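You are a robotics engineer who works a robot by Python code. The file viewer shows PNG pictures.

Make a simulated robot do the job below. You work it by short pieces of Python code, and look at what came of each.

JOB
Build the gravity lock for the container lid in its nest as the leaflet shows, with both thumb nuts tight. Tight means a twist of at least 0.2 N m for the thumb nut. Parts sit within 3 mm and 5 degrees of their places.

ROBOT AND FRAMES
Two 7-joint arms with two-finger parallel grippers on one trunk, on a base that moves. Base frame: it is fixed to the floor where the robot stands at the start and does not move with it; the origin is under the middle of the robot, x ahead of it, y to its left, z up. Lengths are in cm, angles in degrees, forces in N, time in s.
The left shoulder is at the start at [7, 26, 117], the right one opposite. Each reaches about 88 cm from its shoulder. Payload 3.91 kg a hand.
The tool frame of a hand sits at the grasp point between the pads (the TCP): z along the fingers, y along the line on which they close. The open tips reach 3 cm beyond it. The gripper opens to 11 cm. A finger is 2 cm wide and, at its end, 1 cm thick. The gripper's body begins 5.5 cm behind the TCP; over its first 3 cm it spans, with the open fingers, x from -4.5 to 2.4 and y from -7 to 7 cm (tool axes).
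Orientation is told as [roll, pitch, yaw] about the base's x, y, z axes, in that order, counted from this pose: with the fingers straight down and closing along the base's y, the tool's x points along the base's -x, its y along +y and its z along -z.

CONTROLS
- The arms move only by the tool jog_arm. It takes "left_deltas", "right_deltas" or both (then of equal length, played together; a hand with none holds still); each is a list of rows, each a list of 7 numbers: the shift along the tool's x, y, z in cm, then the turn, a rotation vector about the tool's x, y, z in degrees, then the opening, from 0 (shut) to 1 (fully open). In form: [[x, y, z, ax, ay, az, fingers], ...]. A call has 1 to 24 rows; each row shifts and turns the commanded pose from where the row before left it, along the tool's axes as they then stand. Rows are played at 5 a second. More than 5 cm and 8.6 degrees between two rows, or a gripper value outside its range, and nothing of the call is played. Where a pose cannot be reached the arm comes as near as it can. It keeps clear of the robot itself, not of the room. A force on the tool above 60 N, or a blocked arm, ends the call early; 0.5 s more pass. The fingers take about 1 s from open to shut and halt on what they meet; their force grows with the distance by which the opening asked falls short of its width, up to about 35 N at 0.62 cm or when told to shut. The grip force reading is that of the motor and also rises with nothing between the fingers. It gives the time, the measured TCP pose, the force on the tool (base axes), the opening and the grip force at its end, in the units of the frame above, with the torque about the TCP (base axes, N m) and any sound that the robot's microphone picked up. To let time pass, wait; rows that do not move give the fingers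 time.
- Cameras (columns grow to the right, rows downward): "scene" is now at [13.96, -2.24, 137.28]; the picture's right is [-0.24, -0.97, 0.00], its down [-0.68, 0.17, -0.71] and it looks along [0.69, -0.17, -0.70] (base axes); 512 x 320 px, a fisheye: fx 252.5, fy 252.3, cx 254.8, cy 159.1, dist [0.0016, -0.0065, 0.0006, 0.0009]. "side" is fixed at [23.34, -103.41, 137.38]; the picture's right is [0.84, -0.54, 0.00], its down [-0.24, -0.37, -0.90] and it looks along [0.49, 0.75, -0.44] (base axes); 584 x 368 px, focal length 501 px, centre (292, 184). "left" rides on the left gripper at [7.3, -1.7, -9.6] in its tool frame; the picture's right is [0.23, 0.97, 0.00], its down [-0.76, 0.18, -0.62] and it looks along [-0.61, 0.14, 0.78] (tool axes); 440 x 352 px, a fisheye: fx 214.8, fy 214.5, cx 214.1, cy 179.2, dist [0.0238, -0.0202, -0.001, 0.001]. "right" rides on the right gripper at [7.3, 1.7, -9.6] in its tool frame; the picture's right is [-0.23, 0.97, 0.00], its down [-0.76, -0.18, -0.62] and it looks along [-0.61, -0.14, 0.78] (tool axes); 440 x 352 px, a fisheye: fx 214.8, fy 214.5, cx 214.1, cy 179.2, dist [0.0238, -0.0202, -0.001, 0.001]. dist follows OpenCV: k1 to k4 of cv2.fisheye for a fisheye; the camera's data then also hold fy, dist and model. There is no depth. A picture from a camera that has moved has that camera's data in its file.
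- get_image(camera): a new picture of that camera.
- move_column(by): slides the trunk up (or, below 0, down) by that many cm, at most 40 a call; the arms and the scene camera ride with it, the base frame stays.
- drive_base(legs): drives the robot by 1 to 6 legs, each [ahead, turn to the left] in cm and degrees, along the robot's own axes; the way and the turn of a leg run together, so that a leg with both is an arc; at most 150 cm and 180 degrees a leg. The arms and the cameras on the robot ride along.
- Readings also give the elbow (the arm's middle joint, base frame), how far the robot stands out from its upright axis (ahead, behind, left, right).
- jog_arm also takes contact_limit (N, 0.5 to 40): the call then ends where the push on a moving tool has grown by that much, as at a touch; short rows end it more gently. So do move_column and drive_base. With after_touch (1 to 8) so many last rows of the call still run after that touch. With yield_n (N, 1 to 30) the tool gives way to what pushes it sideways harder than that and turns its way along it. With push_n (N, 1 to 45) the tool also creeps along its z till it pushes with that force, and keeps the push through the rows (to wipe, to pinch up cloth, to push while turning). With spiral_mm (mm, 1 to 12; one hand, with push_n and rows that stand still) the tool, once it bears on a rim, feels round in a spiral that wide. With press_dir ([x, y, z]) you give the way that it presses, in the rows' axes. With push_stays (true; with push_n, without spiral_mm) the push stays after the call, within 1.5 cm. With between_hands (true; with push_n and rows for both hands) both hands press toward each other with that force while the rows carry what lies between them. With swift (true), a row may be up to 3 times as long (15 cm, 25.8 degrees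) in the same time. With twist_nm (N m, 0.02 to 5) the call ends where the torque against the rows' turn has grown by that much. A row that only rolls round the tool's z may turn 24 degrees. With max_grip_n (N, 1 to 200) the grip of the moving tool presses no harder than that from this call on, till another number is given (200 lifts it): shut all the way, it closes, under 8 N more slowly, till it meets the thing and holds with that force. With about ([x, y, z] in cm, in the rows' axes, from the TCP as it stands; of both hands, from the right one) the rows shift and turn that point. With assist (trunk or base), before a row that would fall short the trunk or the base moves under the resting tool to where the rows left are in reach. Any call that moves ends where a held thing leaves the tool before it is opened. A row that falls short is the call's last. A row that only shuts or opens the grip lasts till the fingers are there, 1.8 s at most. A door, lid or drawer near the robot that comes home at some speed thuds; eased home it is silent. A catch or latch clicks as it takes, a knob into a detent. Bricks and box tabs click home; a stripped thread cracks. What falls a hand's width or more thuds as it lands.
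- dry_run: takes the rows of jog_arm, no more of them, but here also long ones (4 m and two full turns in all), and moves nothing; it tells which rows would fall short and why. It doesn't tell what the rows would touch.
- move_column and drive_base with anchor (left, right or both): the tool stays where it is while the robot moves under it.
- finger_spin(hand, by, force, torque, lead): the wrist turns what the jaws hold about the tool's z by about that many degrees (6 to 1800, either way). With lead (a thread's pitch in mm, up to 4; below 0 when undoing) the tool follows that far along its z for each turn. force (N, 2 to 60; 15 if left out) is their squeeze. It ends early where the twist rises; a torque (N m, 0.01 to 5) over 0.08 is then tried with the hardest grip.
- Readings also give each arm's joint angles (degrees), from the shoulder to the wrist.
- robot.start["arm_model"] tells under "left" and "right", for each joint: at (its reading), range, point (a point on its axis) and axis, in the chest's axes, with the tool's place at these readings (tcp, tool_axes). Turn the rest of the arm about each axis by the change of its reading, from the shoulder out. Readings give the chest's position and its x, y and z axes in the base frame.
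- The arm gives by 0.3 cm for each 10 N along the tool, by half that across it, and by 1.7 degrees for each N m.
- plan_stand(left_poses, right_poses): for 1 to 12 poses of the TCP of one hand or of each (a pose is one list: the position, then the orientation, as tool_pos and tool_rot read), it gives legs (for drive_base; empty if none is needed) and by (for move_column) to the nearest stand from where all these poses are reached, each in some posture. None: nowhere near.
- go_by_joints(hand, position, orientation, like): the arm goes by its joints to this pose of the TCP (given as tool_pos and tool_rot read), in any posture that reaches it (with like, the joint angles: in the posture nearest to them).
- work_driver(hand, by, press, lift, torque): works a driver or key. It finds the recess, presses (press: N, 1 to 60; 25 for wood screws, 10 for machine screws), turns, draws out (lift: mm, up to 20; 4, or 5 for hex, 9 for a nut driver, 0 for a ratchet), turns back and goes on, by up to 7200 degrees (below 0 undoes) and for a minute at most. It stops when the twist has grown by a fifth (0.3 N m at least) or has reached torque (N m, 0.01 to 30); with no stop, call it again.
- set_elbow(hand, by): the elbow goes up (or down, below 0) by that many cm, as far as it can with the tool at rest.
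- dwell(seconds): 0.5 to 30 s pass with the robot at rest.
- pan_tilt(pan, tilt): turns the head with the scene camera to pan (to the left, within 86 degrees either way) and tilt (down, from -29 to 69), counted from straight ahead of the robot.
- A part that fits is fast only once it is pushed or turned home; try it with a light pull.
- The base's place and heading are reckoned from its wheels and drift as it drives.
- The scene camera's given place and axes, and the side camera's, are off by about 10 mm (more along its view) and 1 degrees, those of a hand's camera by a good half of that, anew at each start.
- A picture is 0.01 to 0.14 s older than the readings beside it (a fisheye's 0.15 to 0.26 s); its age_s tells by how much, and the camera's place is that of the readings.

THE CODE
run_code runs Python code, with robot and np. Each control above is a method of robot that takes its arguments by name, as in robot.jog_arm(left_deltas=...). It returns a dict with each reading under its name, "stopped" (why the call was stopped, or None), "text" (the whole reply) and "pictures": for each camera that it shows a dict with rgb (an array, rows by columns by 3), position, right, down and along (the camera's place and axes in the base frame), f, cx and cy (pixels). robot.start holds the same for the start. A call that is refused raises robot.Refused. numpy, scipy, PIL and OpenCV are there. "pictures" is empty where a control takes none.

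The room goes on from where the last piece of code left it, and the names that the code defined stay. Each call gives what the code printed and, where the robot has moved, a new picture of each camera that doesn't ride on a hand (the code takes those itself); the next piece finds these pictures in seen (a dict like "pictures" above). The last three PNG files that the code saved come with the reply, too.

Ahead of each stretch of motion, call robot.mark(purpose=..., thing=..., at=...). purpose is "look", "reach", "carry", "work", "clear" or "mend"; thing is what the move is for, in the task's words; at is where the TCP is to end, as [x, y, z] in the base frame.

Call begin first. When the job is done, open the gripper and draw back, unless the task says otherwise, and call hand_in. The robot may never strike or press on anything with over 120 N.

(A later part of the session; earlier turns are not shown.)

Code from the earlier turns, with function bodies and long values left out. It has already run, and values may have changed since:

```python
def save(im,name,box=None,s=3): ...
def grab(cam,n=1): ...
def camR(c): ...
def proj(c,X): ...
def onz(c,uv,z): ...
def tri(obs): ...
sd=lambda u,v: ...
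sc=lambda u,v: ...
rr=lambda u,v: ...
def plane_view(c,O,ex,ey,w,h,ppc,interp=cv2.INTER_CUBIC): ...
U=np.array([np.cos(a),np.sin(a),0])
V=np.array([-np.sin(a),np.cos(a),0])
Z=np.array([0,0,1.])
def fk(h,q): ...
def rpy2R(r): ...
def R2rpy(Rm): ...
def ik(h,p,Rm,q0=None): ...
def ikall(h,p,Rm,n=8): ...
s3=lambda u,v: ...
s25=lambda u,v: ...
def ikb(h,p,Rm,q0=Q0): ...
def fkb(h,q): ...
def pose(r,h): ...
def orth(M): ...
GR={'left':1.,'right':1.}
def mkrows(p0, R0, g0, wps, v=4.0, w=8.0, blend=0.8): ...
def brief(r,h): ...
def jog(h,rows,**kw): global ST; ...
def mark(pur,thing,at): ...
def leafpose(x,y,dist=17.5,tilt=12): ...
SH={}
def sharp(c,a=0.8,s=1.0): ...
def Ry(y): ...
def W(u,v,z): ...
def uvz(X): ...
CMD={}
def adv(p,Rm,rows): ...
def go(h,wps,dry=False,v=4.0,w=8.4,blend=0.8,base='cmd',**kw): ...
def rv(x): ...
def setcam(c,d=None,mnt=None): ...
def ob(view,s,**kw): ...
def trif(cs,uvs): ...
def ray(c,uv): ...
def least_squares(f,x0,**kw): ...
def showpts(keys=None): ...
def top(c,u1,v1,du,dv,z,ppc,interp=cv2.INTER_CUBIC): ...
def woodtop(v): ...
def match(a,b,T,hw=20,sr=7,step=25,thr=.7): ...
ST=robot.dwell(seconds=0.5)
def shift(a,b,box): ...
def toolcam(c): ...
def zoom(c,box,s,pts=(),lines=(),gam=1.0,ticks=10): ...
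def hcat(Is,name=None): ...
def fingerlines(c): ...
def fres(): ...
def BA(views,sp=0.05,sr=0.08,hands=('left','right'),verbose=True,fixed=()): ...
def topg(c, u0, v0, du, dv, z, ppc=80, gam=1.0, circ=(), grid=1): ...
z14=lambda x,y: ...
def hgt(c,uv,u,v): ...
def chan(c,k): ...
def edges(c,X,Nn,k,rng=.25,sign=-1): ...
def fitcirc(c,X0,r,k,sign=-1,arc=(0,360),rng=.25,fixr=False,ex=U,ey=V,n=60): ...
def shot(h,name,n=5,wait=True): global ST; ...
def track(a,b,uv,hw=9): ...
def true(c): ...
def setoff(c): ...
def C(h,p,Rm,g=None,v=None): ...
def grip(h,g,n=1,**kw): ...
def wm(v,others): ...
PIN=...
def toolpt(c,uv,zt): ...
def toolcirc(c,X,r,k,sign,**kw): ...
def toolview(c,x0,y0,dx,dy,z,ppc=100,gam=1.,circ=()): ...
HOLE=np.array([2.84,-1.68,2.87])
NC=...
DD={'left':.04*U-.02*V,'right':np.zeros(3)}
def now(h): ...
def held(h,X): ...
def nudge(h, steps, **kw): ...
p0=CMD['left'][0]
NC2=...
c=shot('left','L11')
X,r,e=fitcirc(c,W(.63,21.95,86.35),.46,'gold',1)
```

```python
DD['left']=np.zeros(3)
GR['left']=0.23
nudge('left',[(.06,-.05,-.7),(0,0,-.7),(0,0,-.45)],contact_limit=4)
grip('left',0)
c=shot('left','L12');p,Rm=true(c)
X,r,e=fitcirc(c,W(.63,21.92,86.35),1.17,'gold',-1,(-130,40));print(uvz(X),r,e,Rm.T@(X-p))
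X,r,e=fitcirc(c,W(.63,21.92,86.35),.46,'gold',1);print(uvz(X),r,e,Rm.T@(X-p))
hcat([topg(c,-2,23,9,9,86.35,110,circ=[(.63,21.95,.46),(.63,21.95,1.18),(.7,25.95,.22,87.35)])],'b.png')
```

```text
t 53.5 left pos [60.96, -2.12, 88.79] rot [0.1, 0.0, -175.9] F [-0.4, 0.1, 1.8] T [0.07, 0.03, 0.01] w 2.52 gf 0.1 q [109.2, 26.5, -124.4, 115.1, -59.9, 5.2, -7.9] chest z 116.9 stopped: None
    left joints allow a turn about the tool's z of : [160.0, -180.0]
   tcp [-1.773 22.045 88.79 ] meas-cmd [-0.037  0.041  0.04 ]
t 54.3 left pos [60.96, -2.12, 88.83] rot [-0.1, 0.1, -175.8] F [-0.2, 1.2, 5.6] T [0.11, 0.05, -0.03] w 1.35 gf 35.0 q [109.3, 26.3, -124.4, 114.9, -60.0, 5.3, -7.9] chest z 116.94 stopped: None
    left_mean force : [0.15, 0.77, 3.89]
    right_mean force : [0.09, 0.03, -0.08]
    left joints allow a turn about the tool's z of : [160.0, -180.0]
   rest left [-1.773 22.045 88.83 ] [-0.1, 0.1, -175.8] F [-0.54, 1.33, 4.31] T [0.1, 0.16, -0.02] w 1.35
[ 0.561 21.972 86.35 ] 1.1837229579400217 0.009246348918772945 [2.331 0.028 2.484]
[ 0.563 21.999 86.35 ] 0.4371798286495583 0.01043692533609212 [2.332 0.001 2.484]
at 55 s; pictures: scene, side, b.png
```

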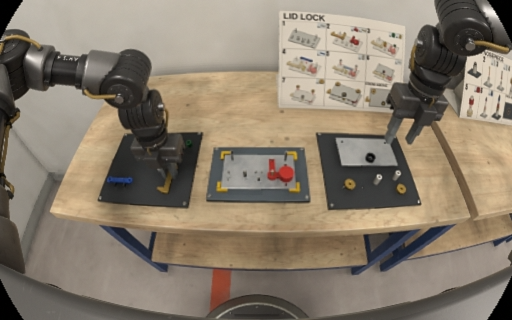

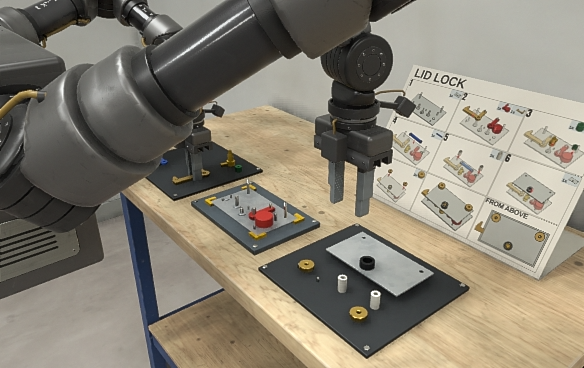

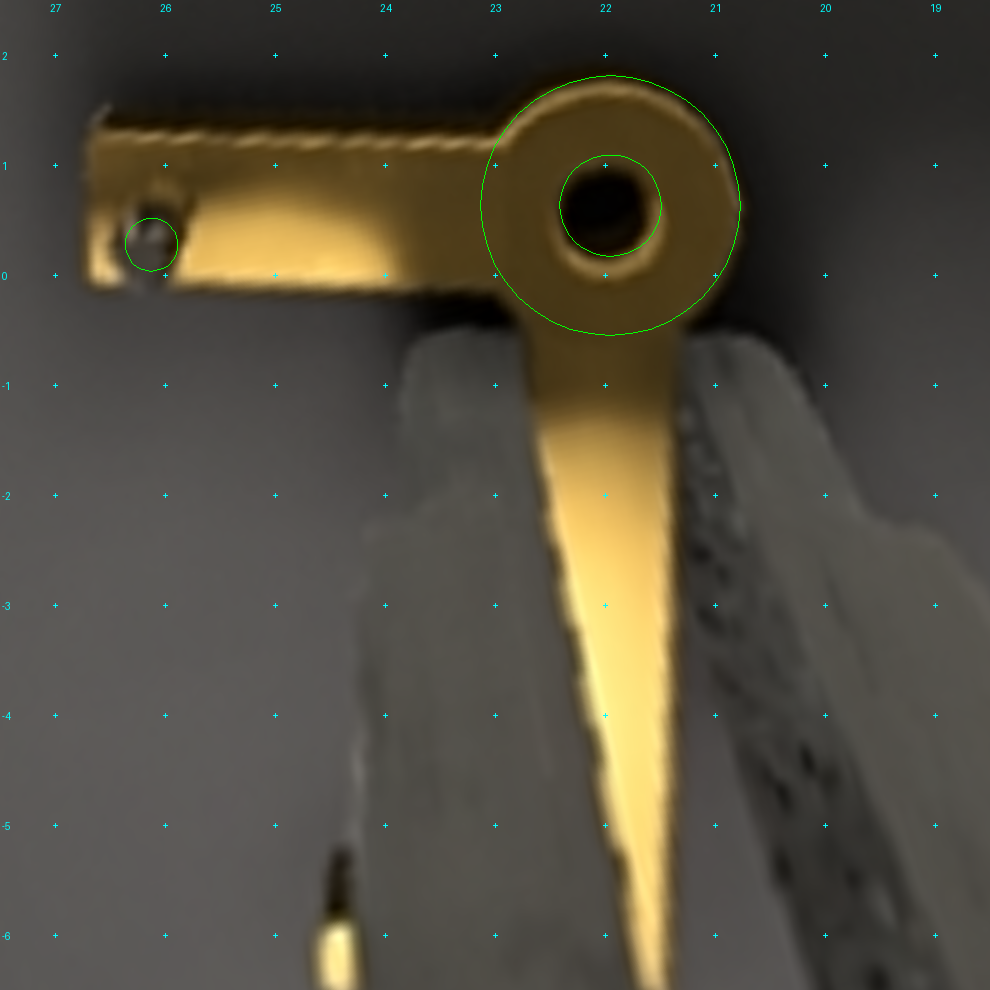

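```python
HOLE=np.array([2.33,0.01,2.48])
Rn=Ry(-269.7);pn=W(*PIN['hook'],0)-Rn@HOLE*[1,1,0]
mark('carry','hook lever',pn+89.9*Z)
p0=CMD['left'][0]
go('left',[(p0+3.5*Z,None,0,2.5),(W(-2,16,95.5),Ry(-215),0),(pn+95.5*Z,Rn,0),(pn+92.7*Z,Rn,0,1.8)])
c=shot('left','L13');print(uvz(pn),held('left',HOLE+[0,0,.75]))
print(toolcirc(c,HOLE,1.18,'gold',-1,arc=(-40,120)),toolcirc(SH['L12'],HOLE,1.18,'gold',-1,arc=(-40,120)))
save(c,'a.png',None,3)
hcat([topg(c,-.5,1,11,16,86.6,95,circ=NC2)],'b.png')
```

```text
t 58.2 left pos [62.16, -18.51, 92.56] rot [0.0, 0.1, 95.8] F [-0.1, 0.4, -0.1] T [0.0, 0.01, 0.03] w 1.35 gf 35.3 q [114.6, 2.2, -121.7, 106.5, -54.1, 15.4, -78.6] chest z 116.98 stopped: None
    left joints allow a turn about the tool's z of : [100.0, -250.0]
   uvz [-2.121  5.615 92.56 ] meas-cmd [ 0.016  0.167 -0.14 ] [-0.099 -0.01   0.1  ]
   rest left [-2.132  5.606 92.58 ] [0.0, 0.1, 95.8] F [-0.19, 0.08, -0.73] T [-0.01, 0.01, 0.0] w 1.35
[-2.152  5.45   0.   ] [-2.126  3.27  89.354]
(array([ 2.286, -0.11 ,  2.48 ]), np.float64(1.3890410477276978), np.float64(0.023577156209311702)) (array([2.328, 0.025, 2.48 ]), np.float64(1.188108991153018), np.float64(0.00946946495815662))
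at 59 s; pictures: scene, side, a.png, b.png
```

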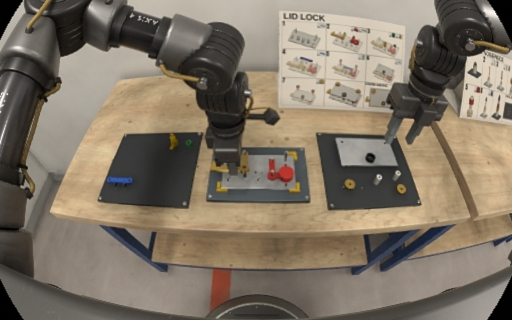

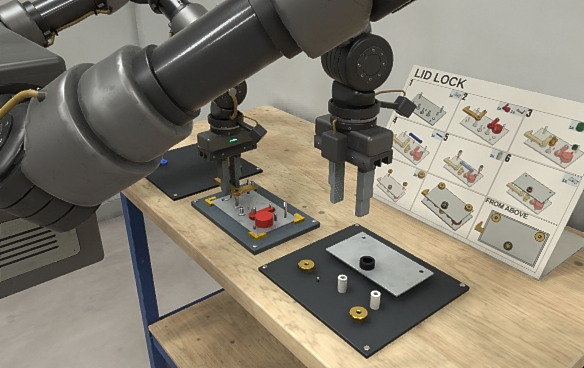

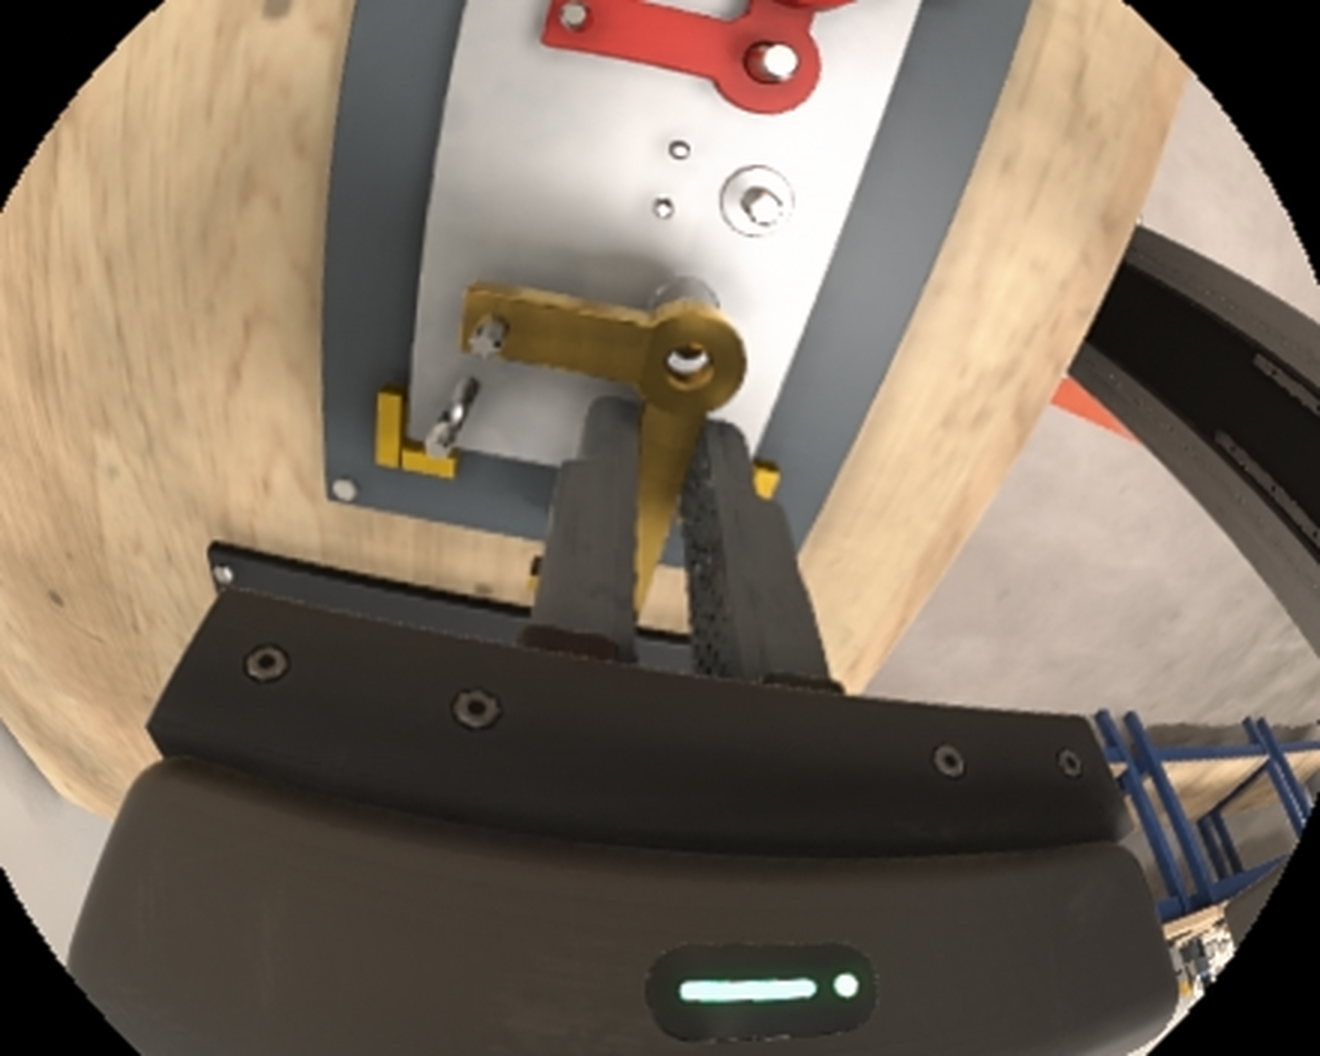

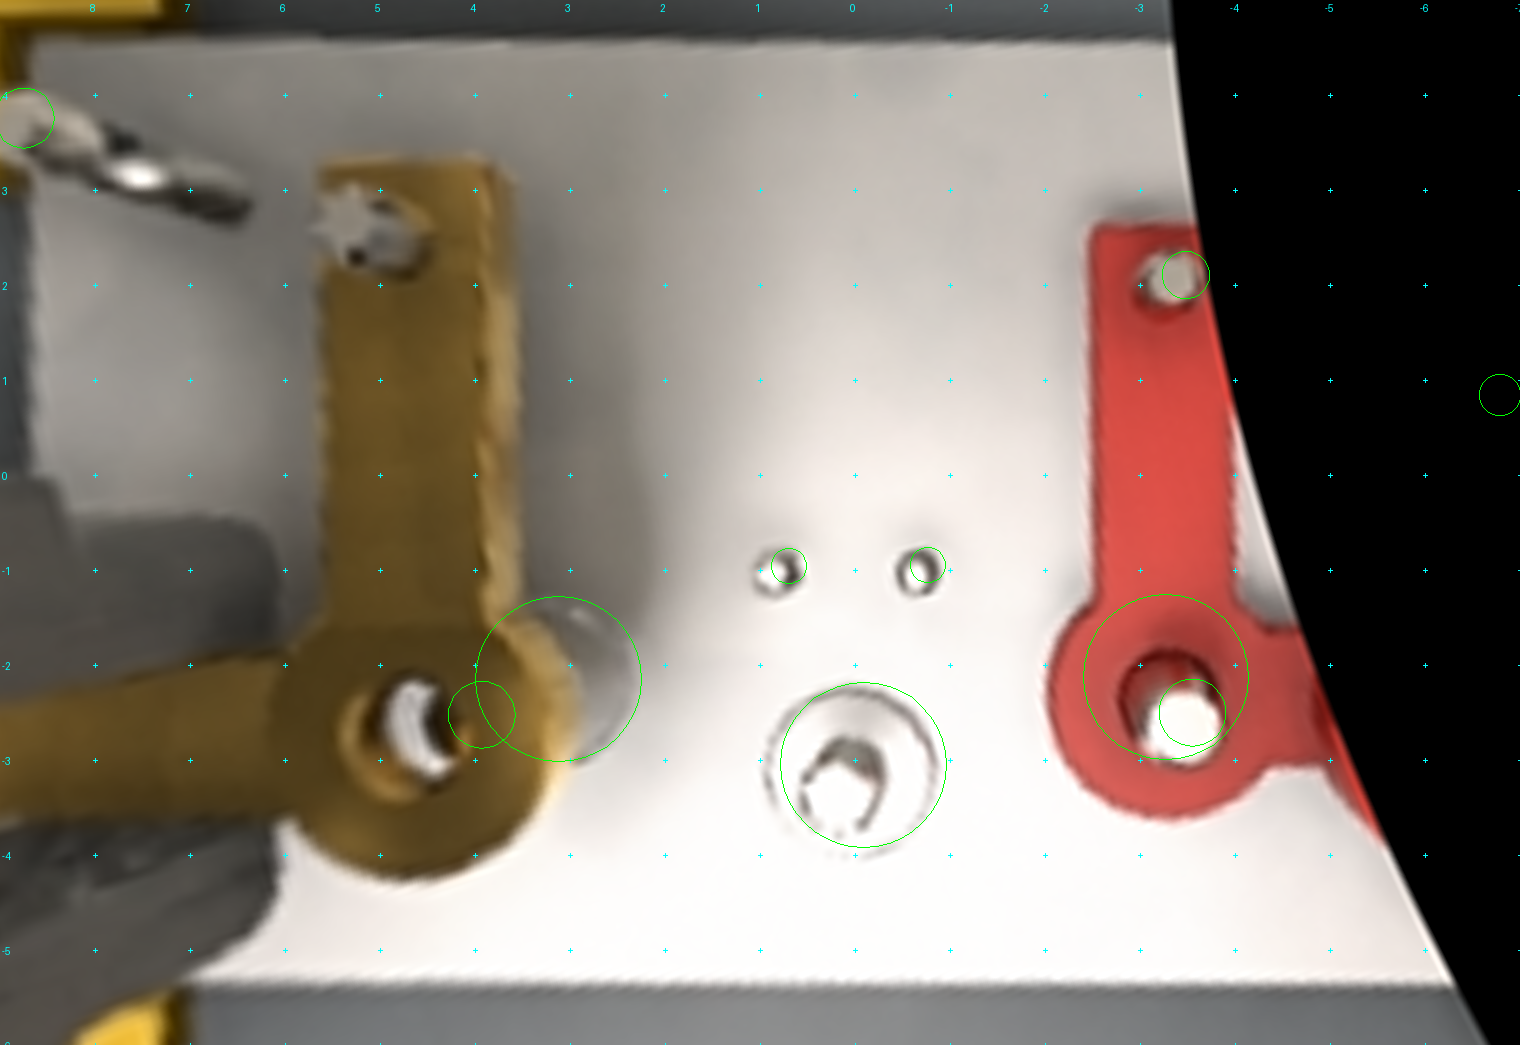

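```python
DD['left']=.07*U-.12*V
hc=[(2.33,0.01,.46,2.48),(2.33,.01,1.18,2.48)]
hcat([toolview(SH[k],2,-1.5,5,7,2.48,105,circ=hc) for k in ('L12','L13')],'a.png')
nudge('left',[(-.09,-.03,-.3)],contact_limit=3)
c=shot('left','L14');print(held('left',HOLE+[0,0,.75]))
hcat([topg(c,-1.5,1,6,11,86.6,135,circ=NC2)],'b.png')
```

```text
t 59.3 left pos [62.15, -18.62, 92.14] rot [0.0, 0.1, 95.8] F [-1.0, 0.6, -0.4] T [0.02, 0.0, -0.01] w 1.35 gf 34.9 q [114.2, 2.2, -121.8, 106.6, -54.0, 14.9, -78.4] chest z 117.05 stopped: None
    left joints allow a turn about the tool's z of : [100.0, -250.0]
   tcp [-2.071  5.386 92.14 ] meas-cmd [ 0.092  0.095 -0.26 ]
   rest left [-2.142  5.496 92.18 ] [0.0, 0.1, 95.8] F [0.14, -0.36, -1.28] T [0.0, 0.02, -0.01] w 1.35
[-2.066  3.04  88.954]
at 60 s; pictures: scene, side, a.png, b.png
```

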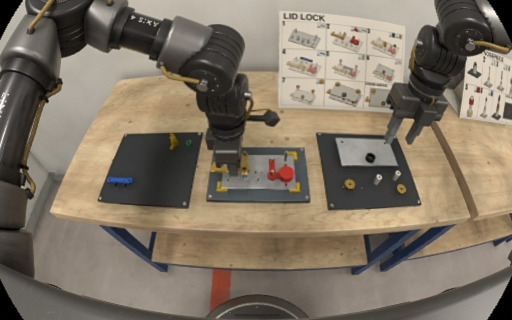

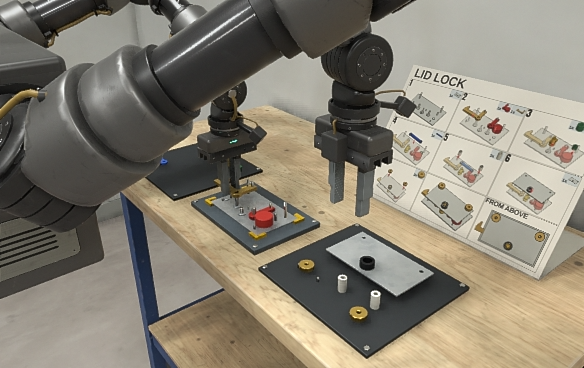

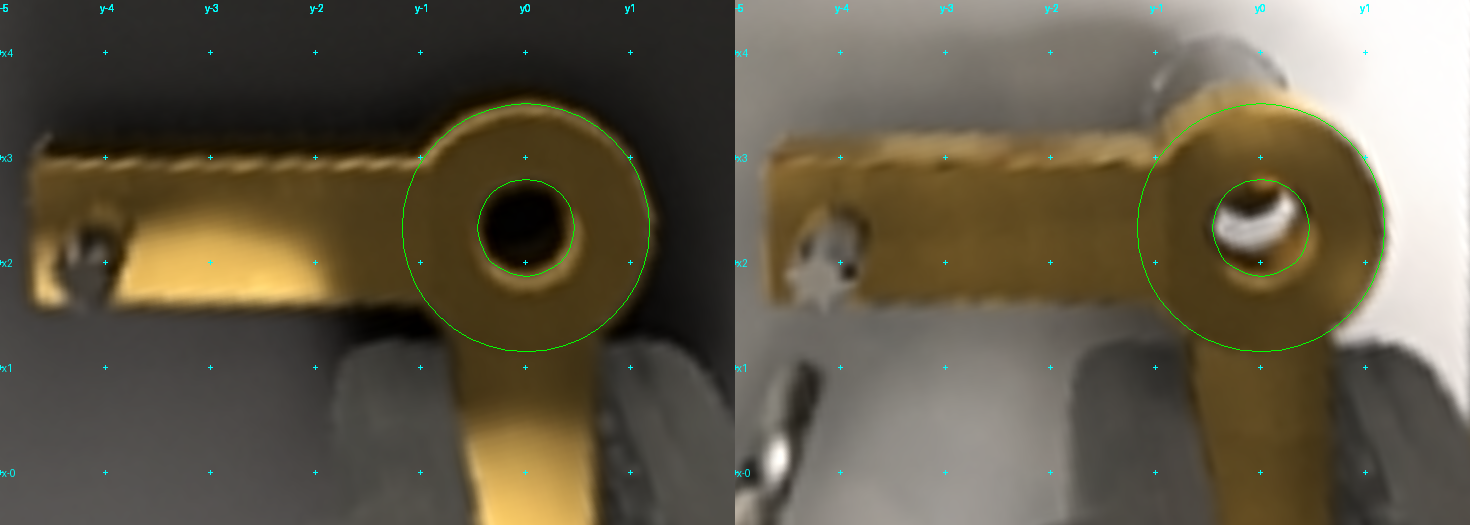

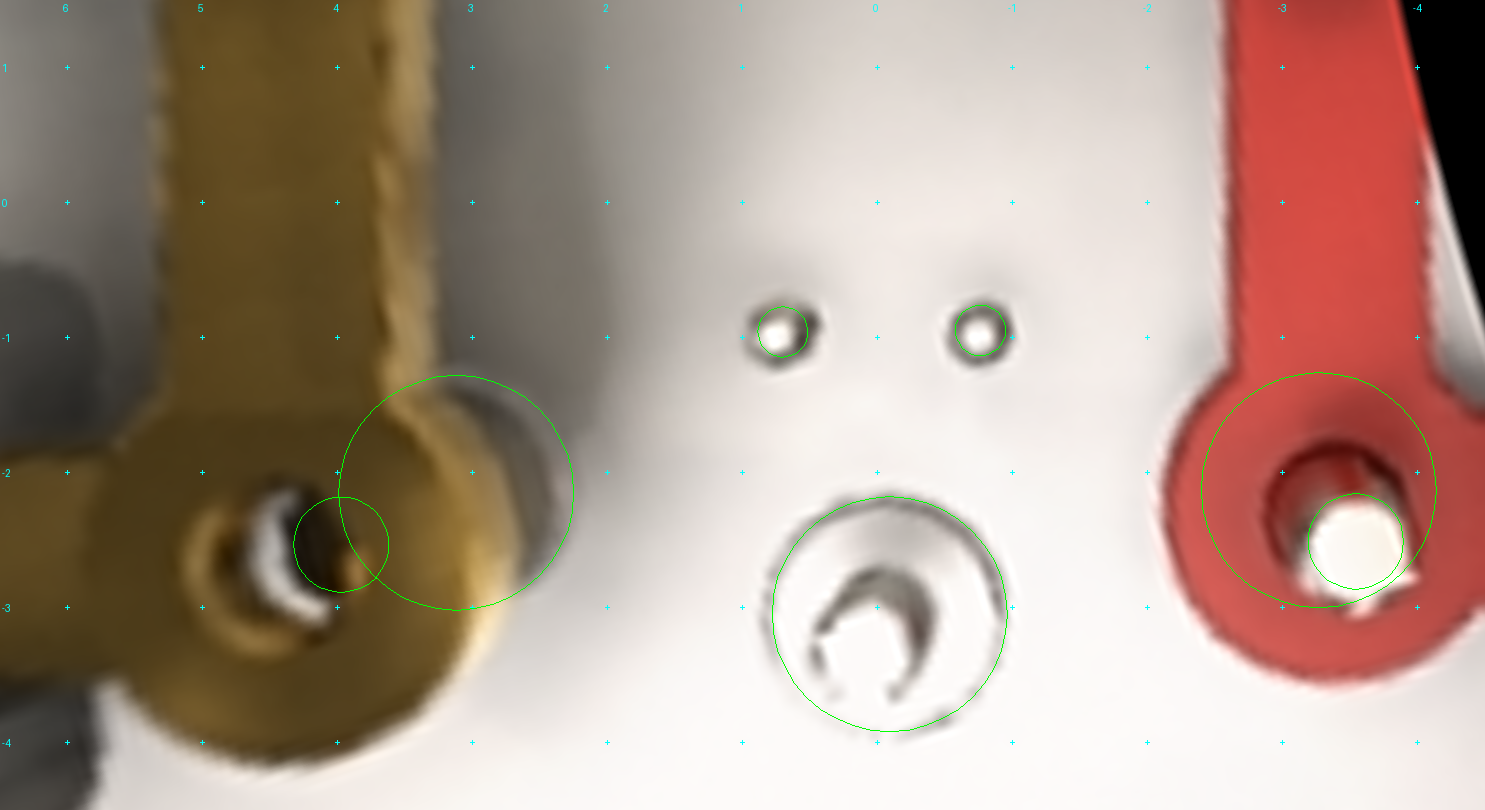

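```python
DD['left']=-.03*V
nudge('left',[(0,0,-.2)]*3+[(0,0,-.35)]*3+[(0,0,-.15)]*4,contact_limit=5)
c=shot('left','L15');print(held('left',HOLE+[0,0,.75]))
hcat([topg(c,-.5,3,11,16,86.6,95,circ=NC2)],'b.png')
```

```text
t 62.1 left pos [62.13, -18.62, 90.02] rot [0.0, 0.1, 95.8] F [-1.4, 0.2, -1.5] T [0.02, 0.01, -0.03] w 1.35 gf 34.8 q [111.6, 1.5, -122.9, 105.8, -53.5, 12.7, -78.9] chest z 117.05 stopped: None
    left joints allow a turn about the tool's z of : [100.0, -250.0]
   tcp [-2.161  5.478 90.02 ] meas-cmd [ 0.072  0.095 -0.13 ]
   rest left [-2.161  5.508 90.02 ] [0.0, 0.1, 95.8] F [-0.69, 0.19, -1.17] T [0.0, 0.05, -0.02] w 1.35
[-2.155  3.142 86.794]
at 63 s; pictures: scene, side, b.png
```

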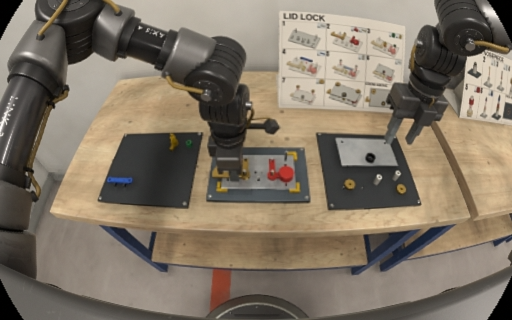

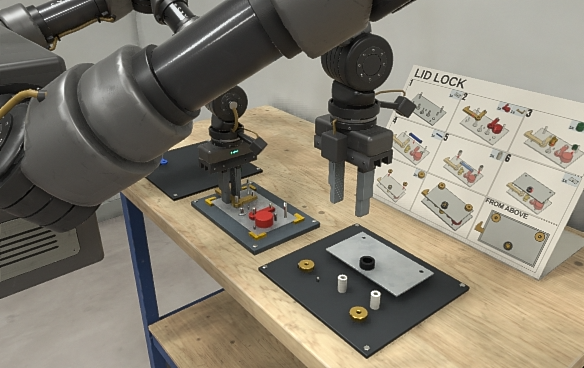

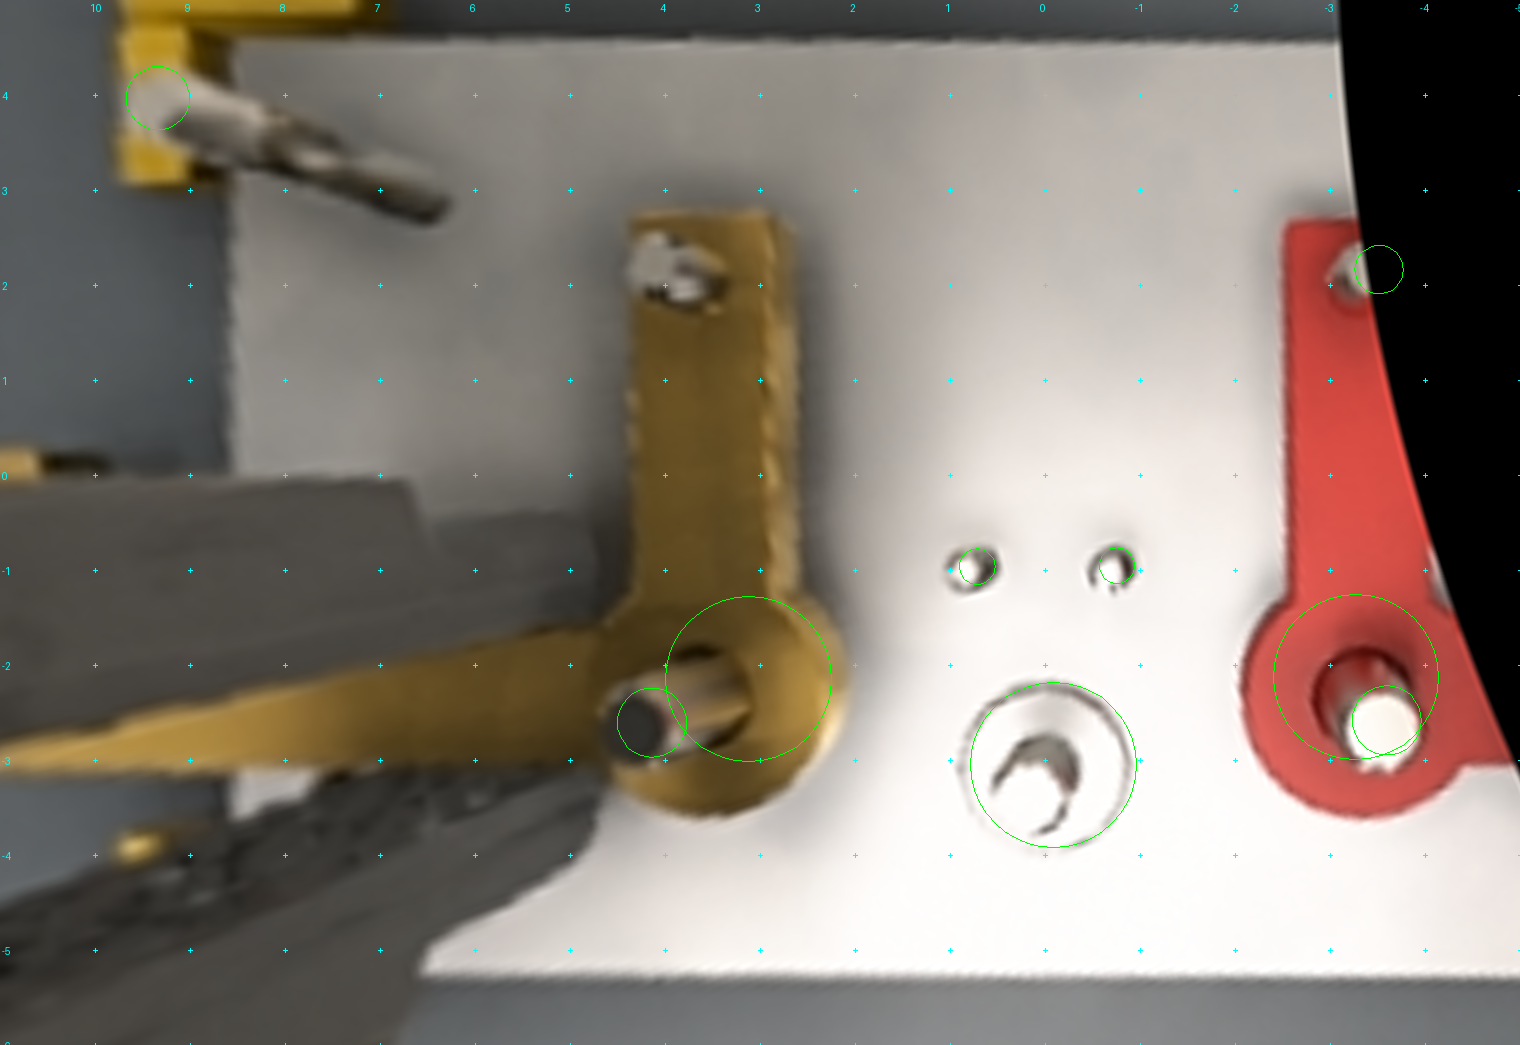

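```python
nudge('left',[(0,0,-.18)],contact_limit=5)
if 'left' not in CMD: CMD['left']=pose(ST,'left')
p0=CMD['left'][0]
mark('clear','hook lever',p0+5*Z)
grip('left',0.22)
go('left',[(p0+1.6*Z,None,0.22,1.5),(p0+5.5*Z+1*U,Ry(-262),0.25)])
c=shot('left','L16')
NC3=NC2+[(PIN['hook'][0]+4,PIN['hook'][1],.22,88.4)]
hcat([topg(c,-.5,3.5,11,17,86.6,90,circ=NC3)],'a.png')
hcat([topg(SH[k],7.5,21,6,9,86.35,85) for k in ('L3','L4')],'b.png')
hcat([topg(SH[k],7.5,21,6,9,86.35,85) for k in ('L5','L11')],'c.png')
```

```text
t 63.2 left pos [62.11, -18.65, 90.08] rot [-0.1, 0.0, 95.9] F [-0.5, 3.2, 0.8] T [0.03, 0.03, -0.04] w 1.35 gf 35.6 q [111.5, 1.4, -122.9, 105.8, -53.6, 12.4, -78.6] chest z 117.06 stopped: None
    left joints allow a turn about the tool's z of : [100.0, -250.0]
   tcp [-2.184  5.45  90.08 ] meas-cmd [0.052 0.065 0.11 ]
t 63.8 left pos [62.15, -18.87, 89.97] rot [-0.1, 0.0, 95.5] F [-0.2, -0.4, 0.1] T [0.01, 0.01, 0.02] w 2.4 gf 0.1 q [111.5, 1.2, -123.0, 105.6, -53.5, 12.5, -79.1] chest z 117.05 stopped: None
    left_mean force : [-0.3, 1.57, 0.24]
    right_mean force : [-0.36, 0.29, -0.22]
    left joints allow a turn about the tool's z of : [100.0, -250.0]
t 65.1 left pos [62.96, -18.58, 95.46] rot [-0.1, 0.1, 103.5] F [-1.1, -0.4, 0.0] T [-0.01, 0.01, -0.03] w 2.71 gf 0.1 q [117.5, 2.9, -119.9, 105.4, -55.8, 19.2, -72.2] chest z 116.94 stopped: None
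    left joints allow a turn about the tool's z of : [110.0, -250.0]
   uvz [-1.331  5.47  95.46 ] meas-cmd [-0.093  0.041 -0.01 ] [-0.074 -0.121  0.1  ]
   rest left [-1.355  5.432 95.44 ] [-0.1, 0.1, 103.4] F [0.29, 0.26, -0.34] T [-0.01, -0.01, 0.0] w 2.71
at 66 s; pictures: scene, side, a.png, b.png, c.png
```

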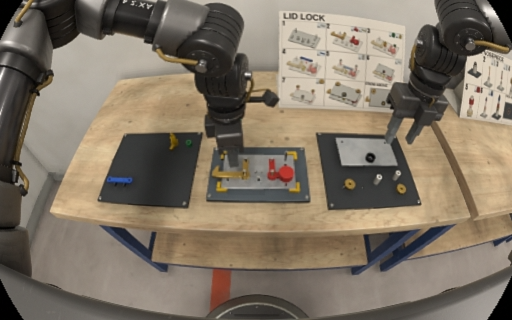

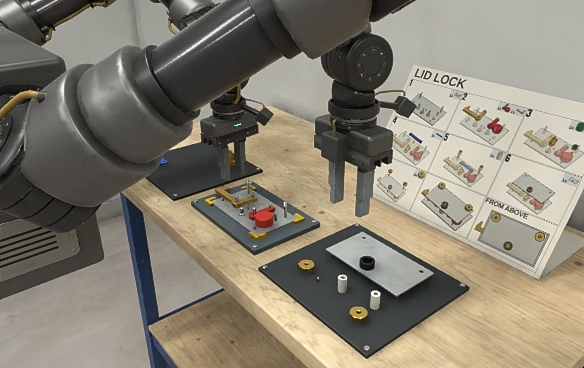

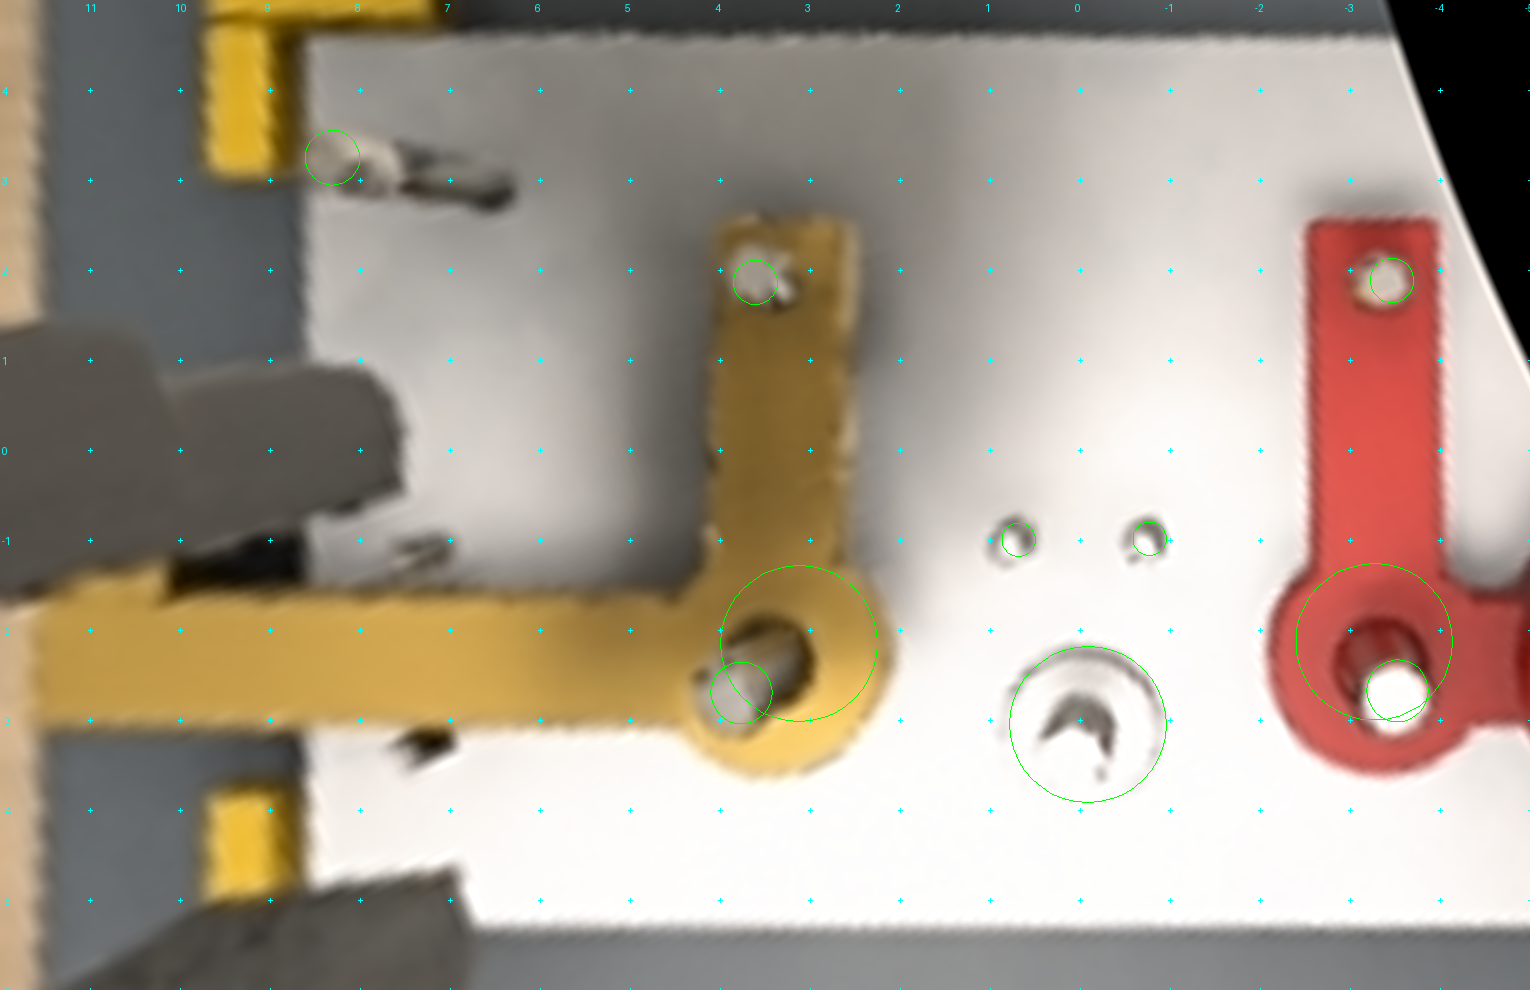

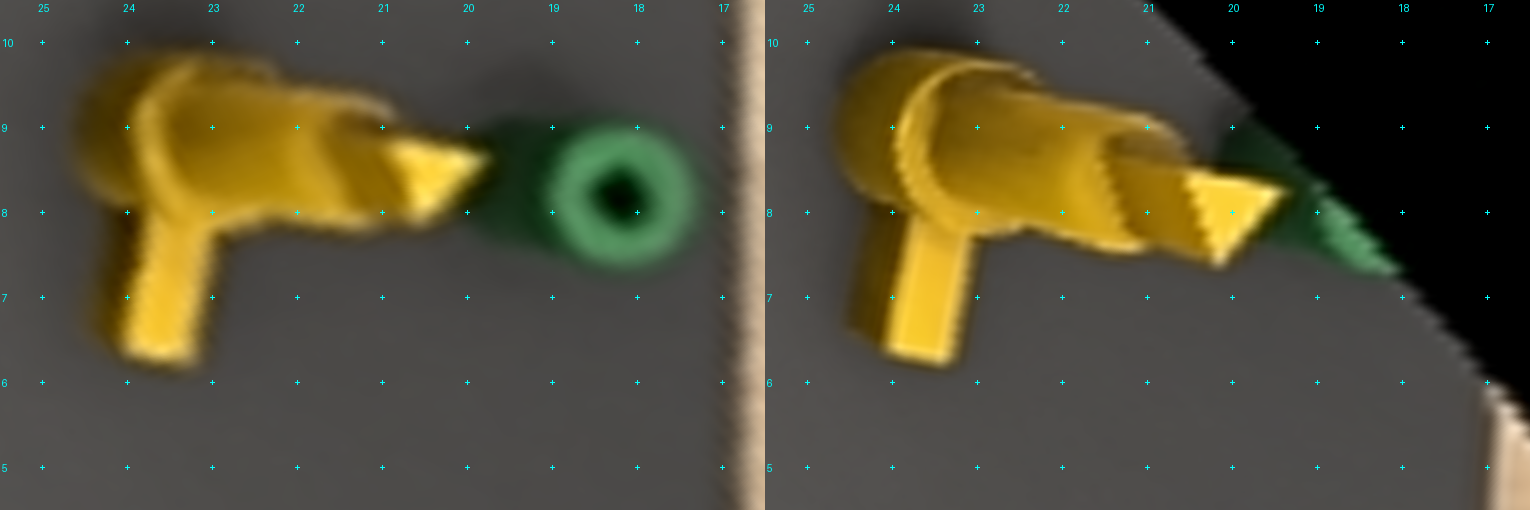

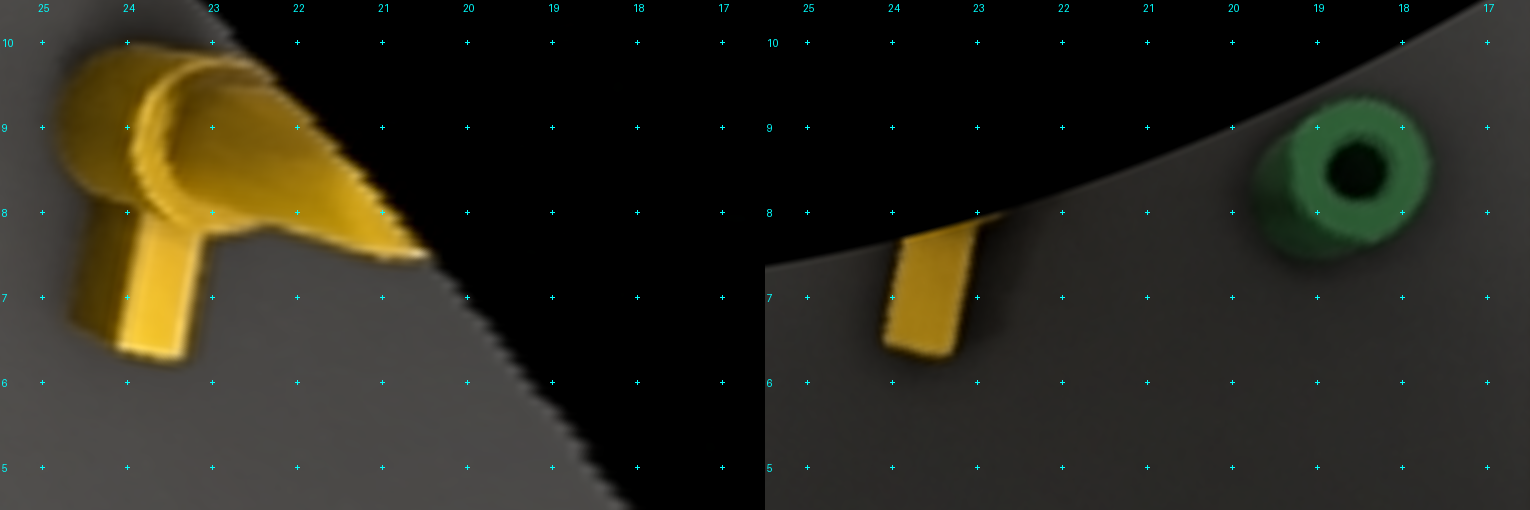

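```python
def seenoff(k,du,dv):
    c=SH[k];c['d'][:3]+=-du*U-dv*V;setcam(c);DD[c['hand']]=c['d'][:3].copy()
for k,o in {'L8':(-.04,.02),'L9':(-.13,-.04),'L10':(-.19,-.08),'L13':(-.07,.12),'L14':(0,.03),'L15':(-.03,.08),'L16':(-.01,.06)}.items(): seenoff(k,*o)
def pinc(p,zt,r): return [(p[0],p[1],r,86.4),(p[0],p[1],r,zt)]
cc=pinc((.68,-6.5),87.95,.28)+pinc((2.95,-6.68),89.9,.28)
hcat([topg(SH[k],2,-7.5,5,4,86.6,125,circ=cc) for k in ('L8','L9','L10')],'a.png')
hcat([topg(SH['L6'],2,-8,5,6,86.6,100,circ=cc),topg(SH['R4'],2,-5,5,5,86.6,100,circ=cc),topg(SH['D'],2.5,-5,5,5,86.6,100,circ=cc)],'b.png')
cc=pinc((2.95,6.56),89.9,.28)
hcat([topg(SH[k],3.5,8,3,4,86.6,125,circ=cc) for k in ('L13','L15','L16')],'c.png')
```

```text
at 66 s; pictures: a.png, b.png, c.png
```

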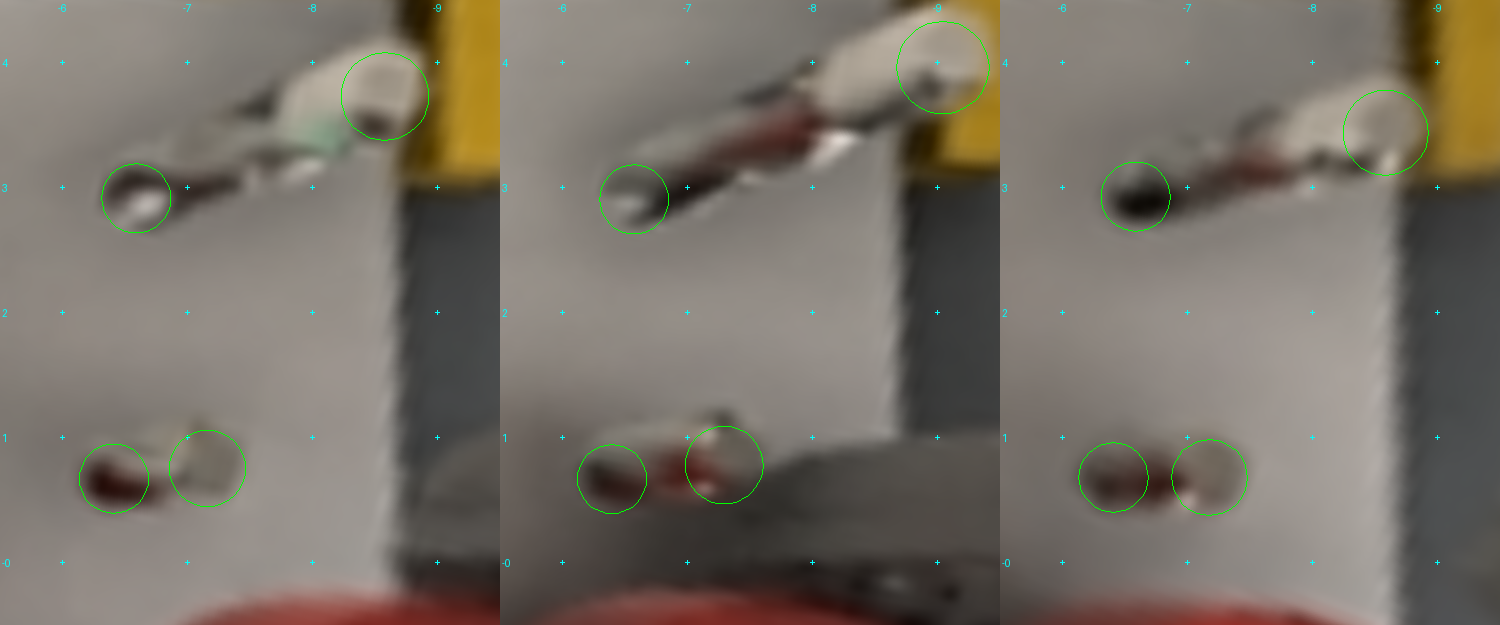

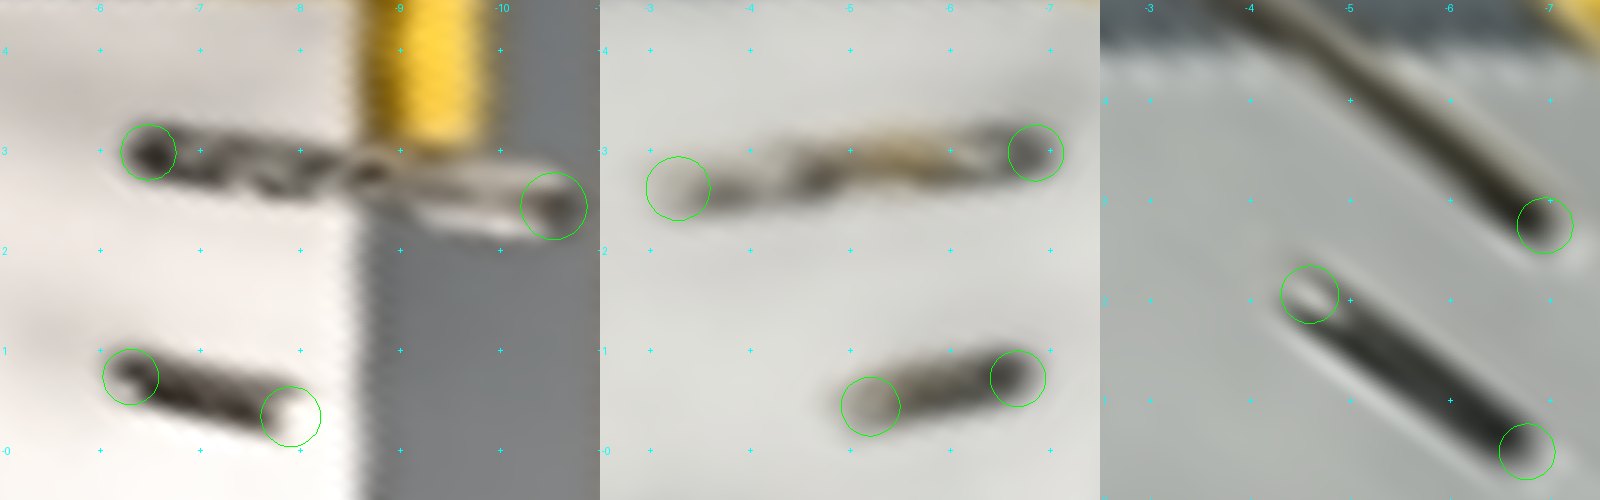

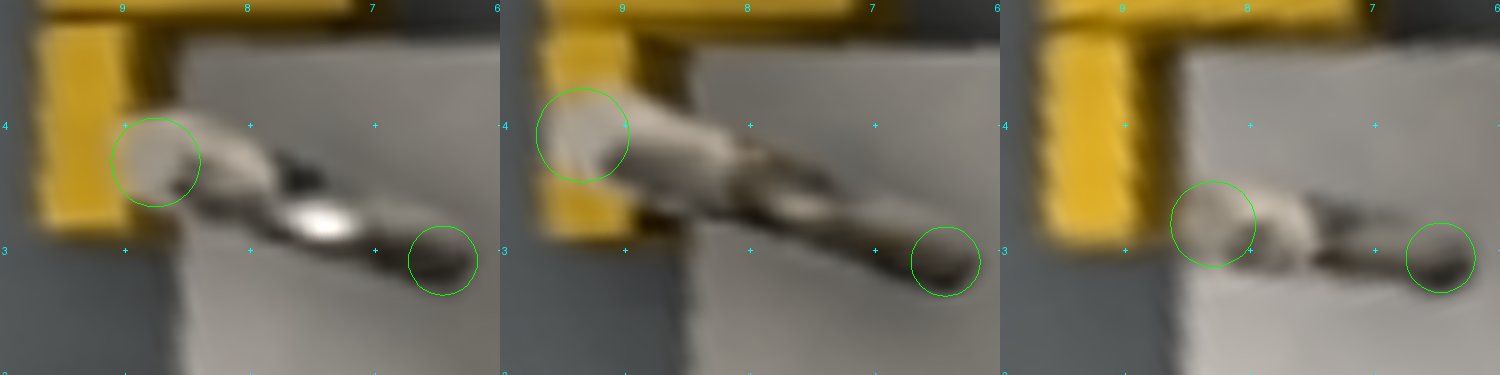

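```python
PIN.update(green=(.71,-6.48),studR=(2.99,-6.67),studL=(2.97,6.56))
mark('reach','green stop',W(8.6,18.87,89.25))
go('left',[(W(7.5,17,95.5),Ry(-190),0.26),(W(8.6,18.87,93),Ry(-180),0.26),(W(8.6,18.87,91),Ry(-180),0.26,1.5)])
c=shot('left','L17');DD['left']=np.zeros(3)
X,r,e=fitcirc(c,W(8.25,18.87,87.0),.78,'green',-1,(90,270));print(uvz(X),r,e)
X,r,e=fitcirc(c,W(8.25,18.87,87.0),.34,'green',1);print(uvz(X),r,e)
save(c,'a.png',None,2.5)
hcat([topg(c,7.5,21,7,9,87,130,circ=[(8.25,18.87,.78),(8.25,18.87,.34),(8.25,18.87,.78,85.55)])],'b.png')
```

```text
t 68.6 left pos [71.53, -4.07, 90.88] rot [0.3, -0.2, -174.6] F [-0.5, 0.0, -0.2] T [0.0, 0.05, -0.01] w 2.71 gf 0.1 q [107.2, 17.1, -122.0, 87.8, -63.6, 17.6, -21.2] chest z 116.83 stopped: None
    left joints allow a turn about the tool's z of : [160.0, -200.0]
   uvz [ 8.566 19.109 90.88 ] meas-cmd [-0.056  0.234 -0.12 ] [-0.317  0.171  0.001]
   rest left [ 8.565 19.099 90.89 ] [0.2, -0.1, -174.7] F [-0.07, 0.0, -0.02] T [0.0, 0.05, 0.03] w 2.71
[ 8.158 18.968 87.   ] 0.7293996982435833 0.014311886545211906
[ 8.177 18.981 87.   ] 0.36880455460672307 0.019677848002612092
at 69 s; pictures: scene, side, a.png, b.png
```

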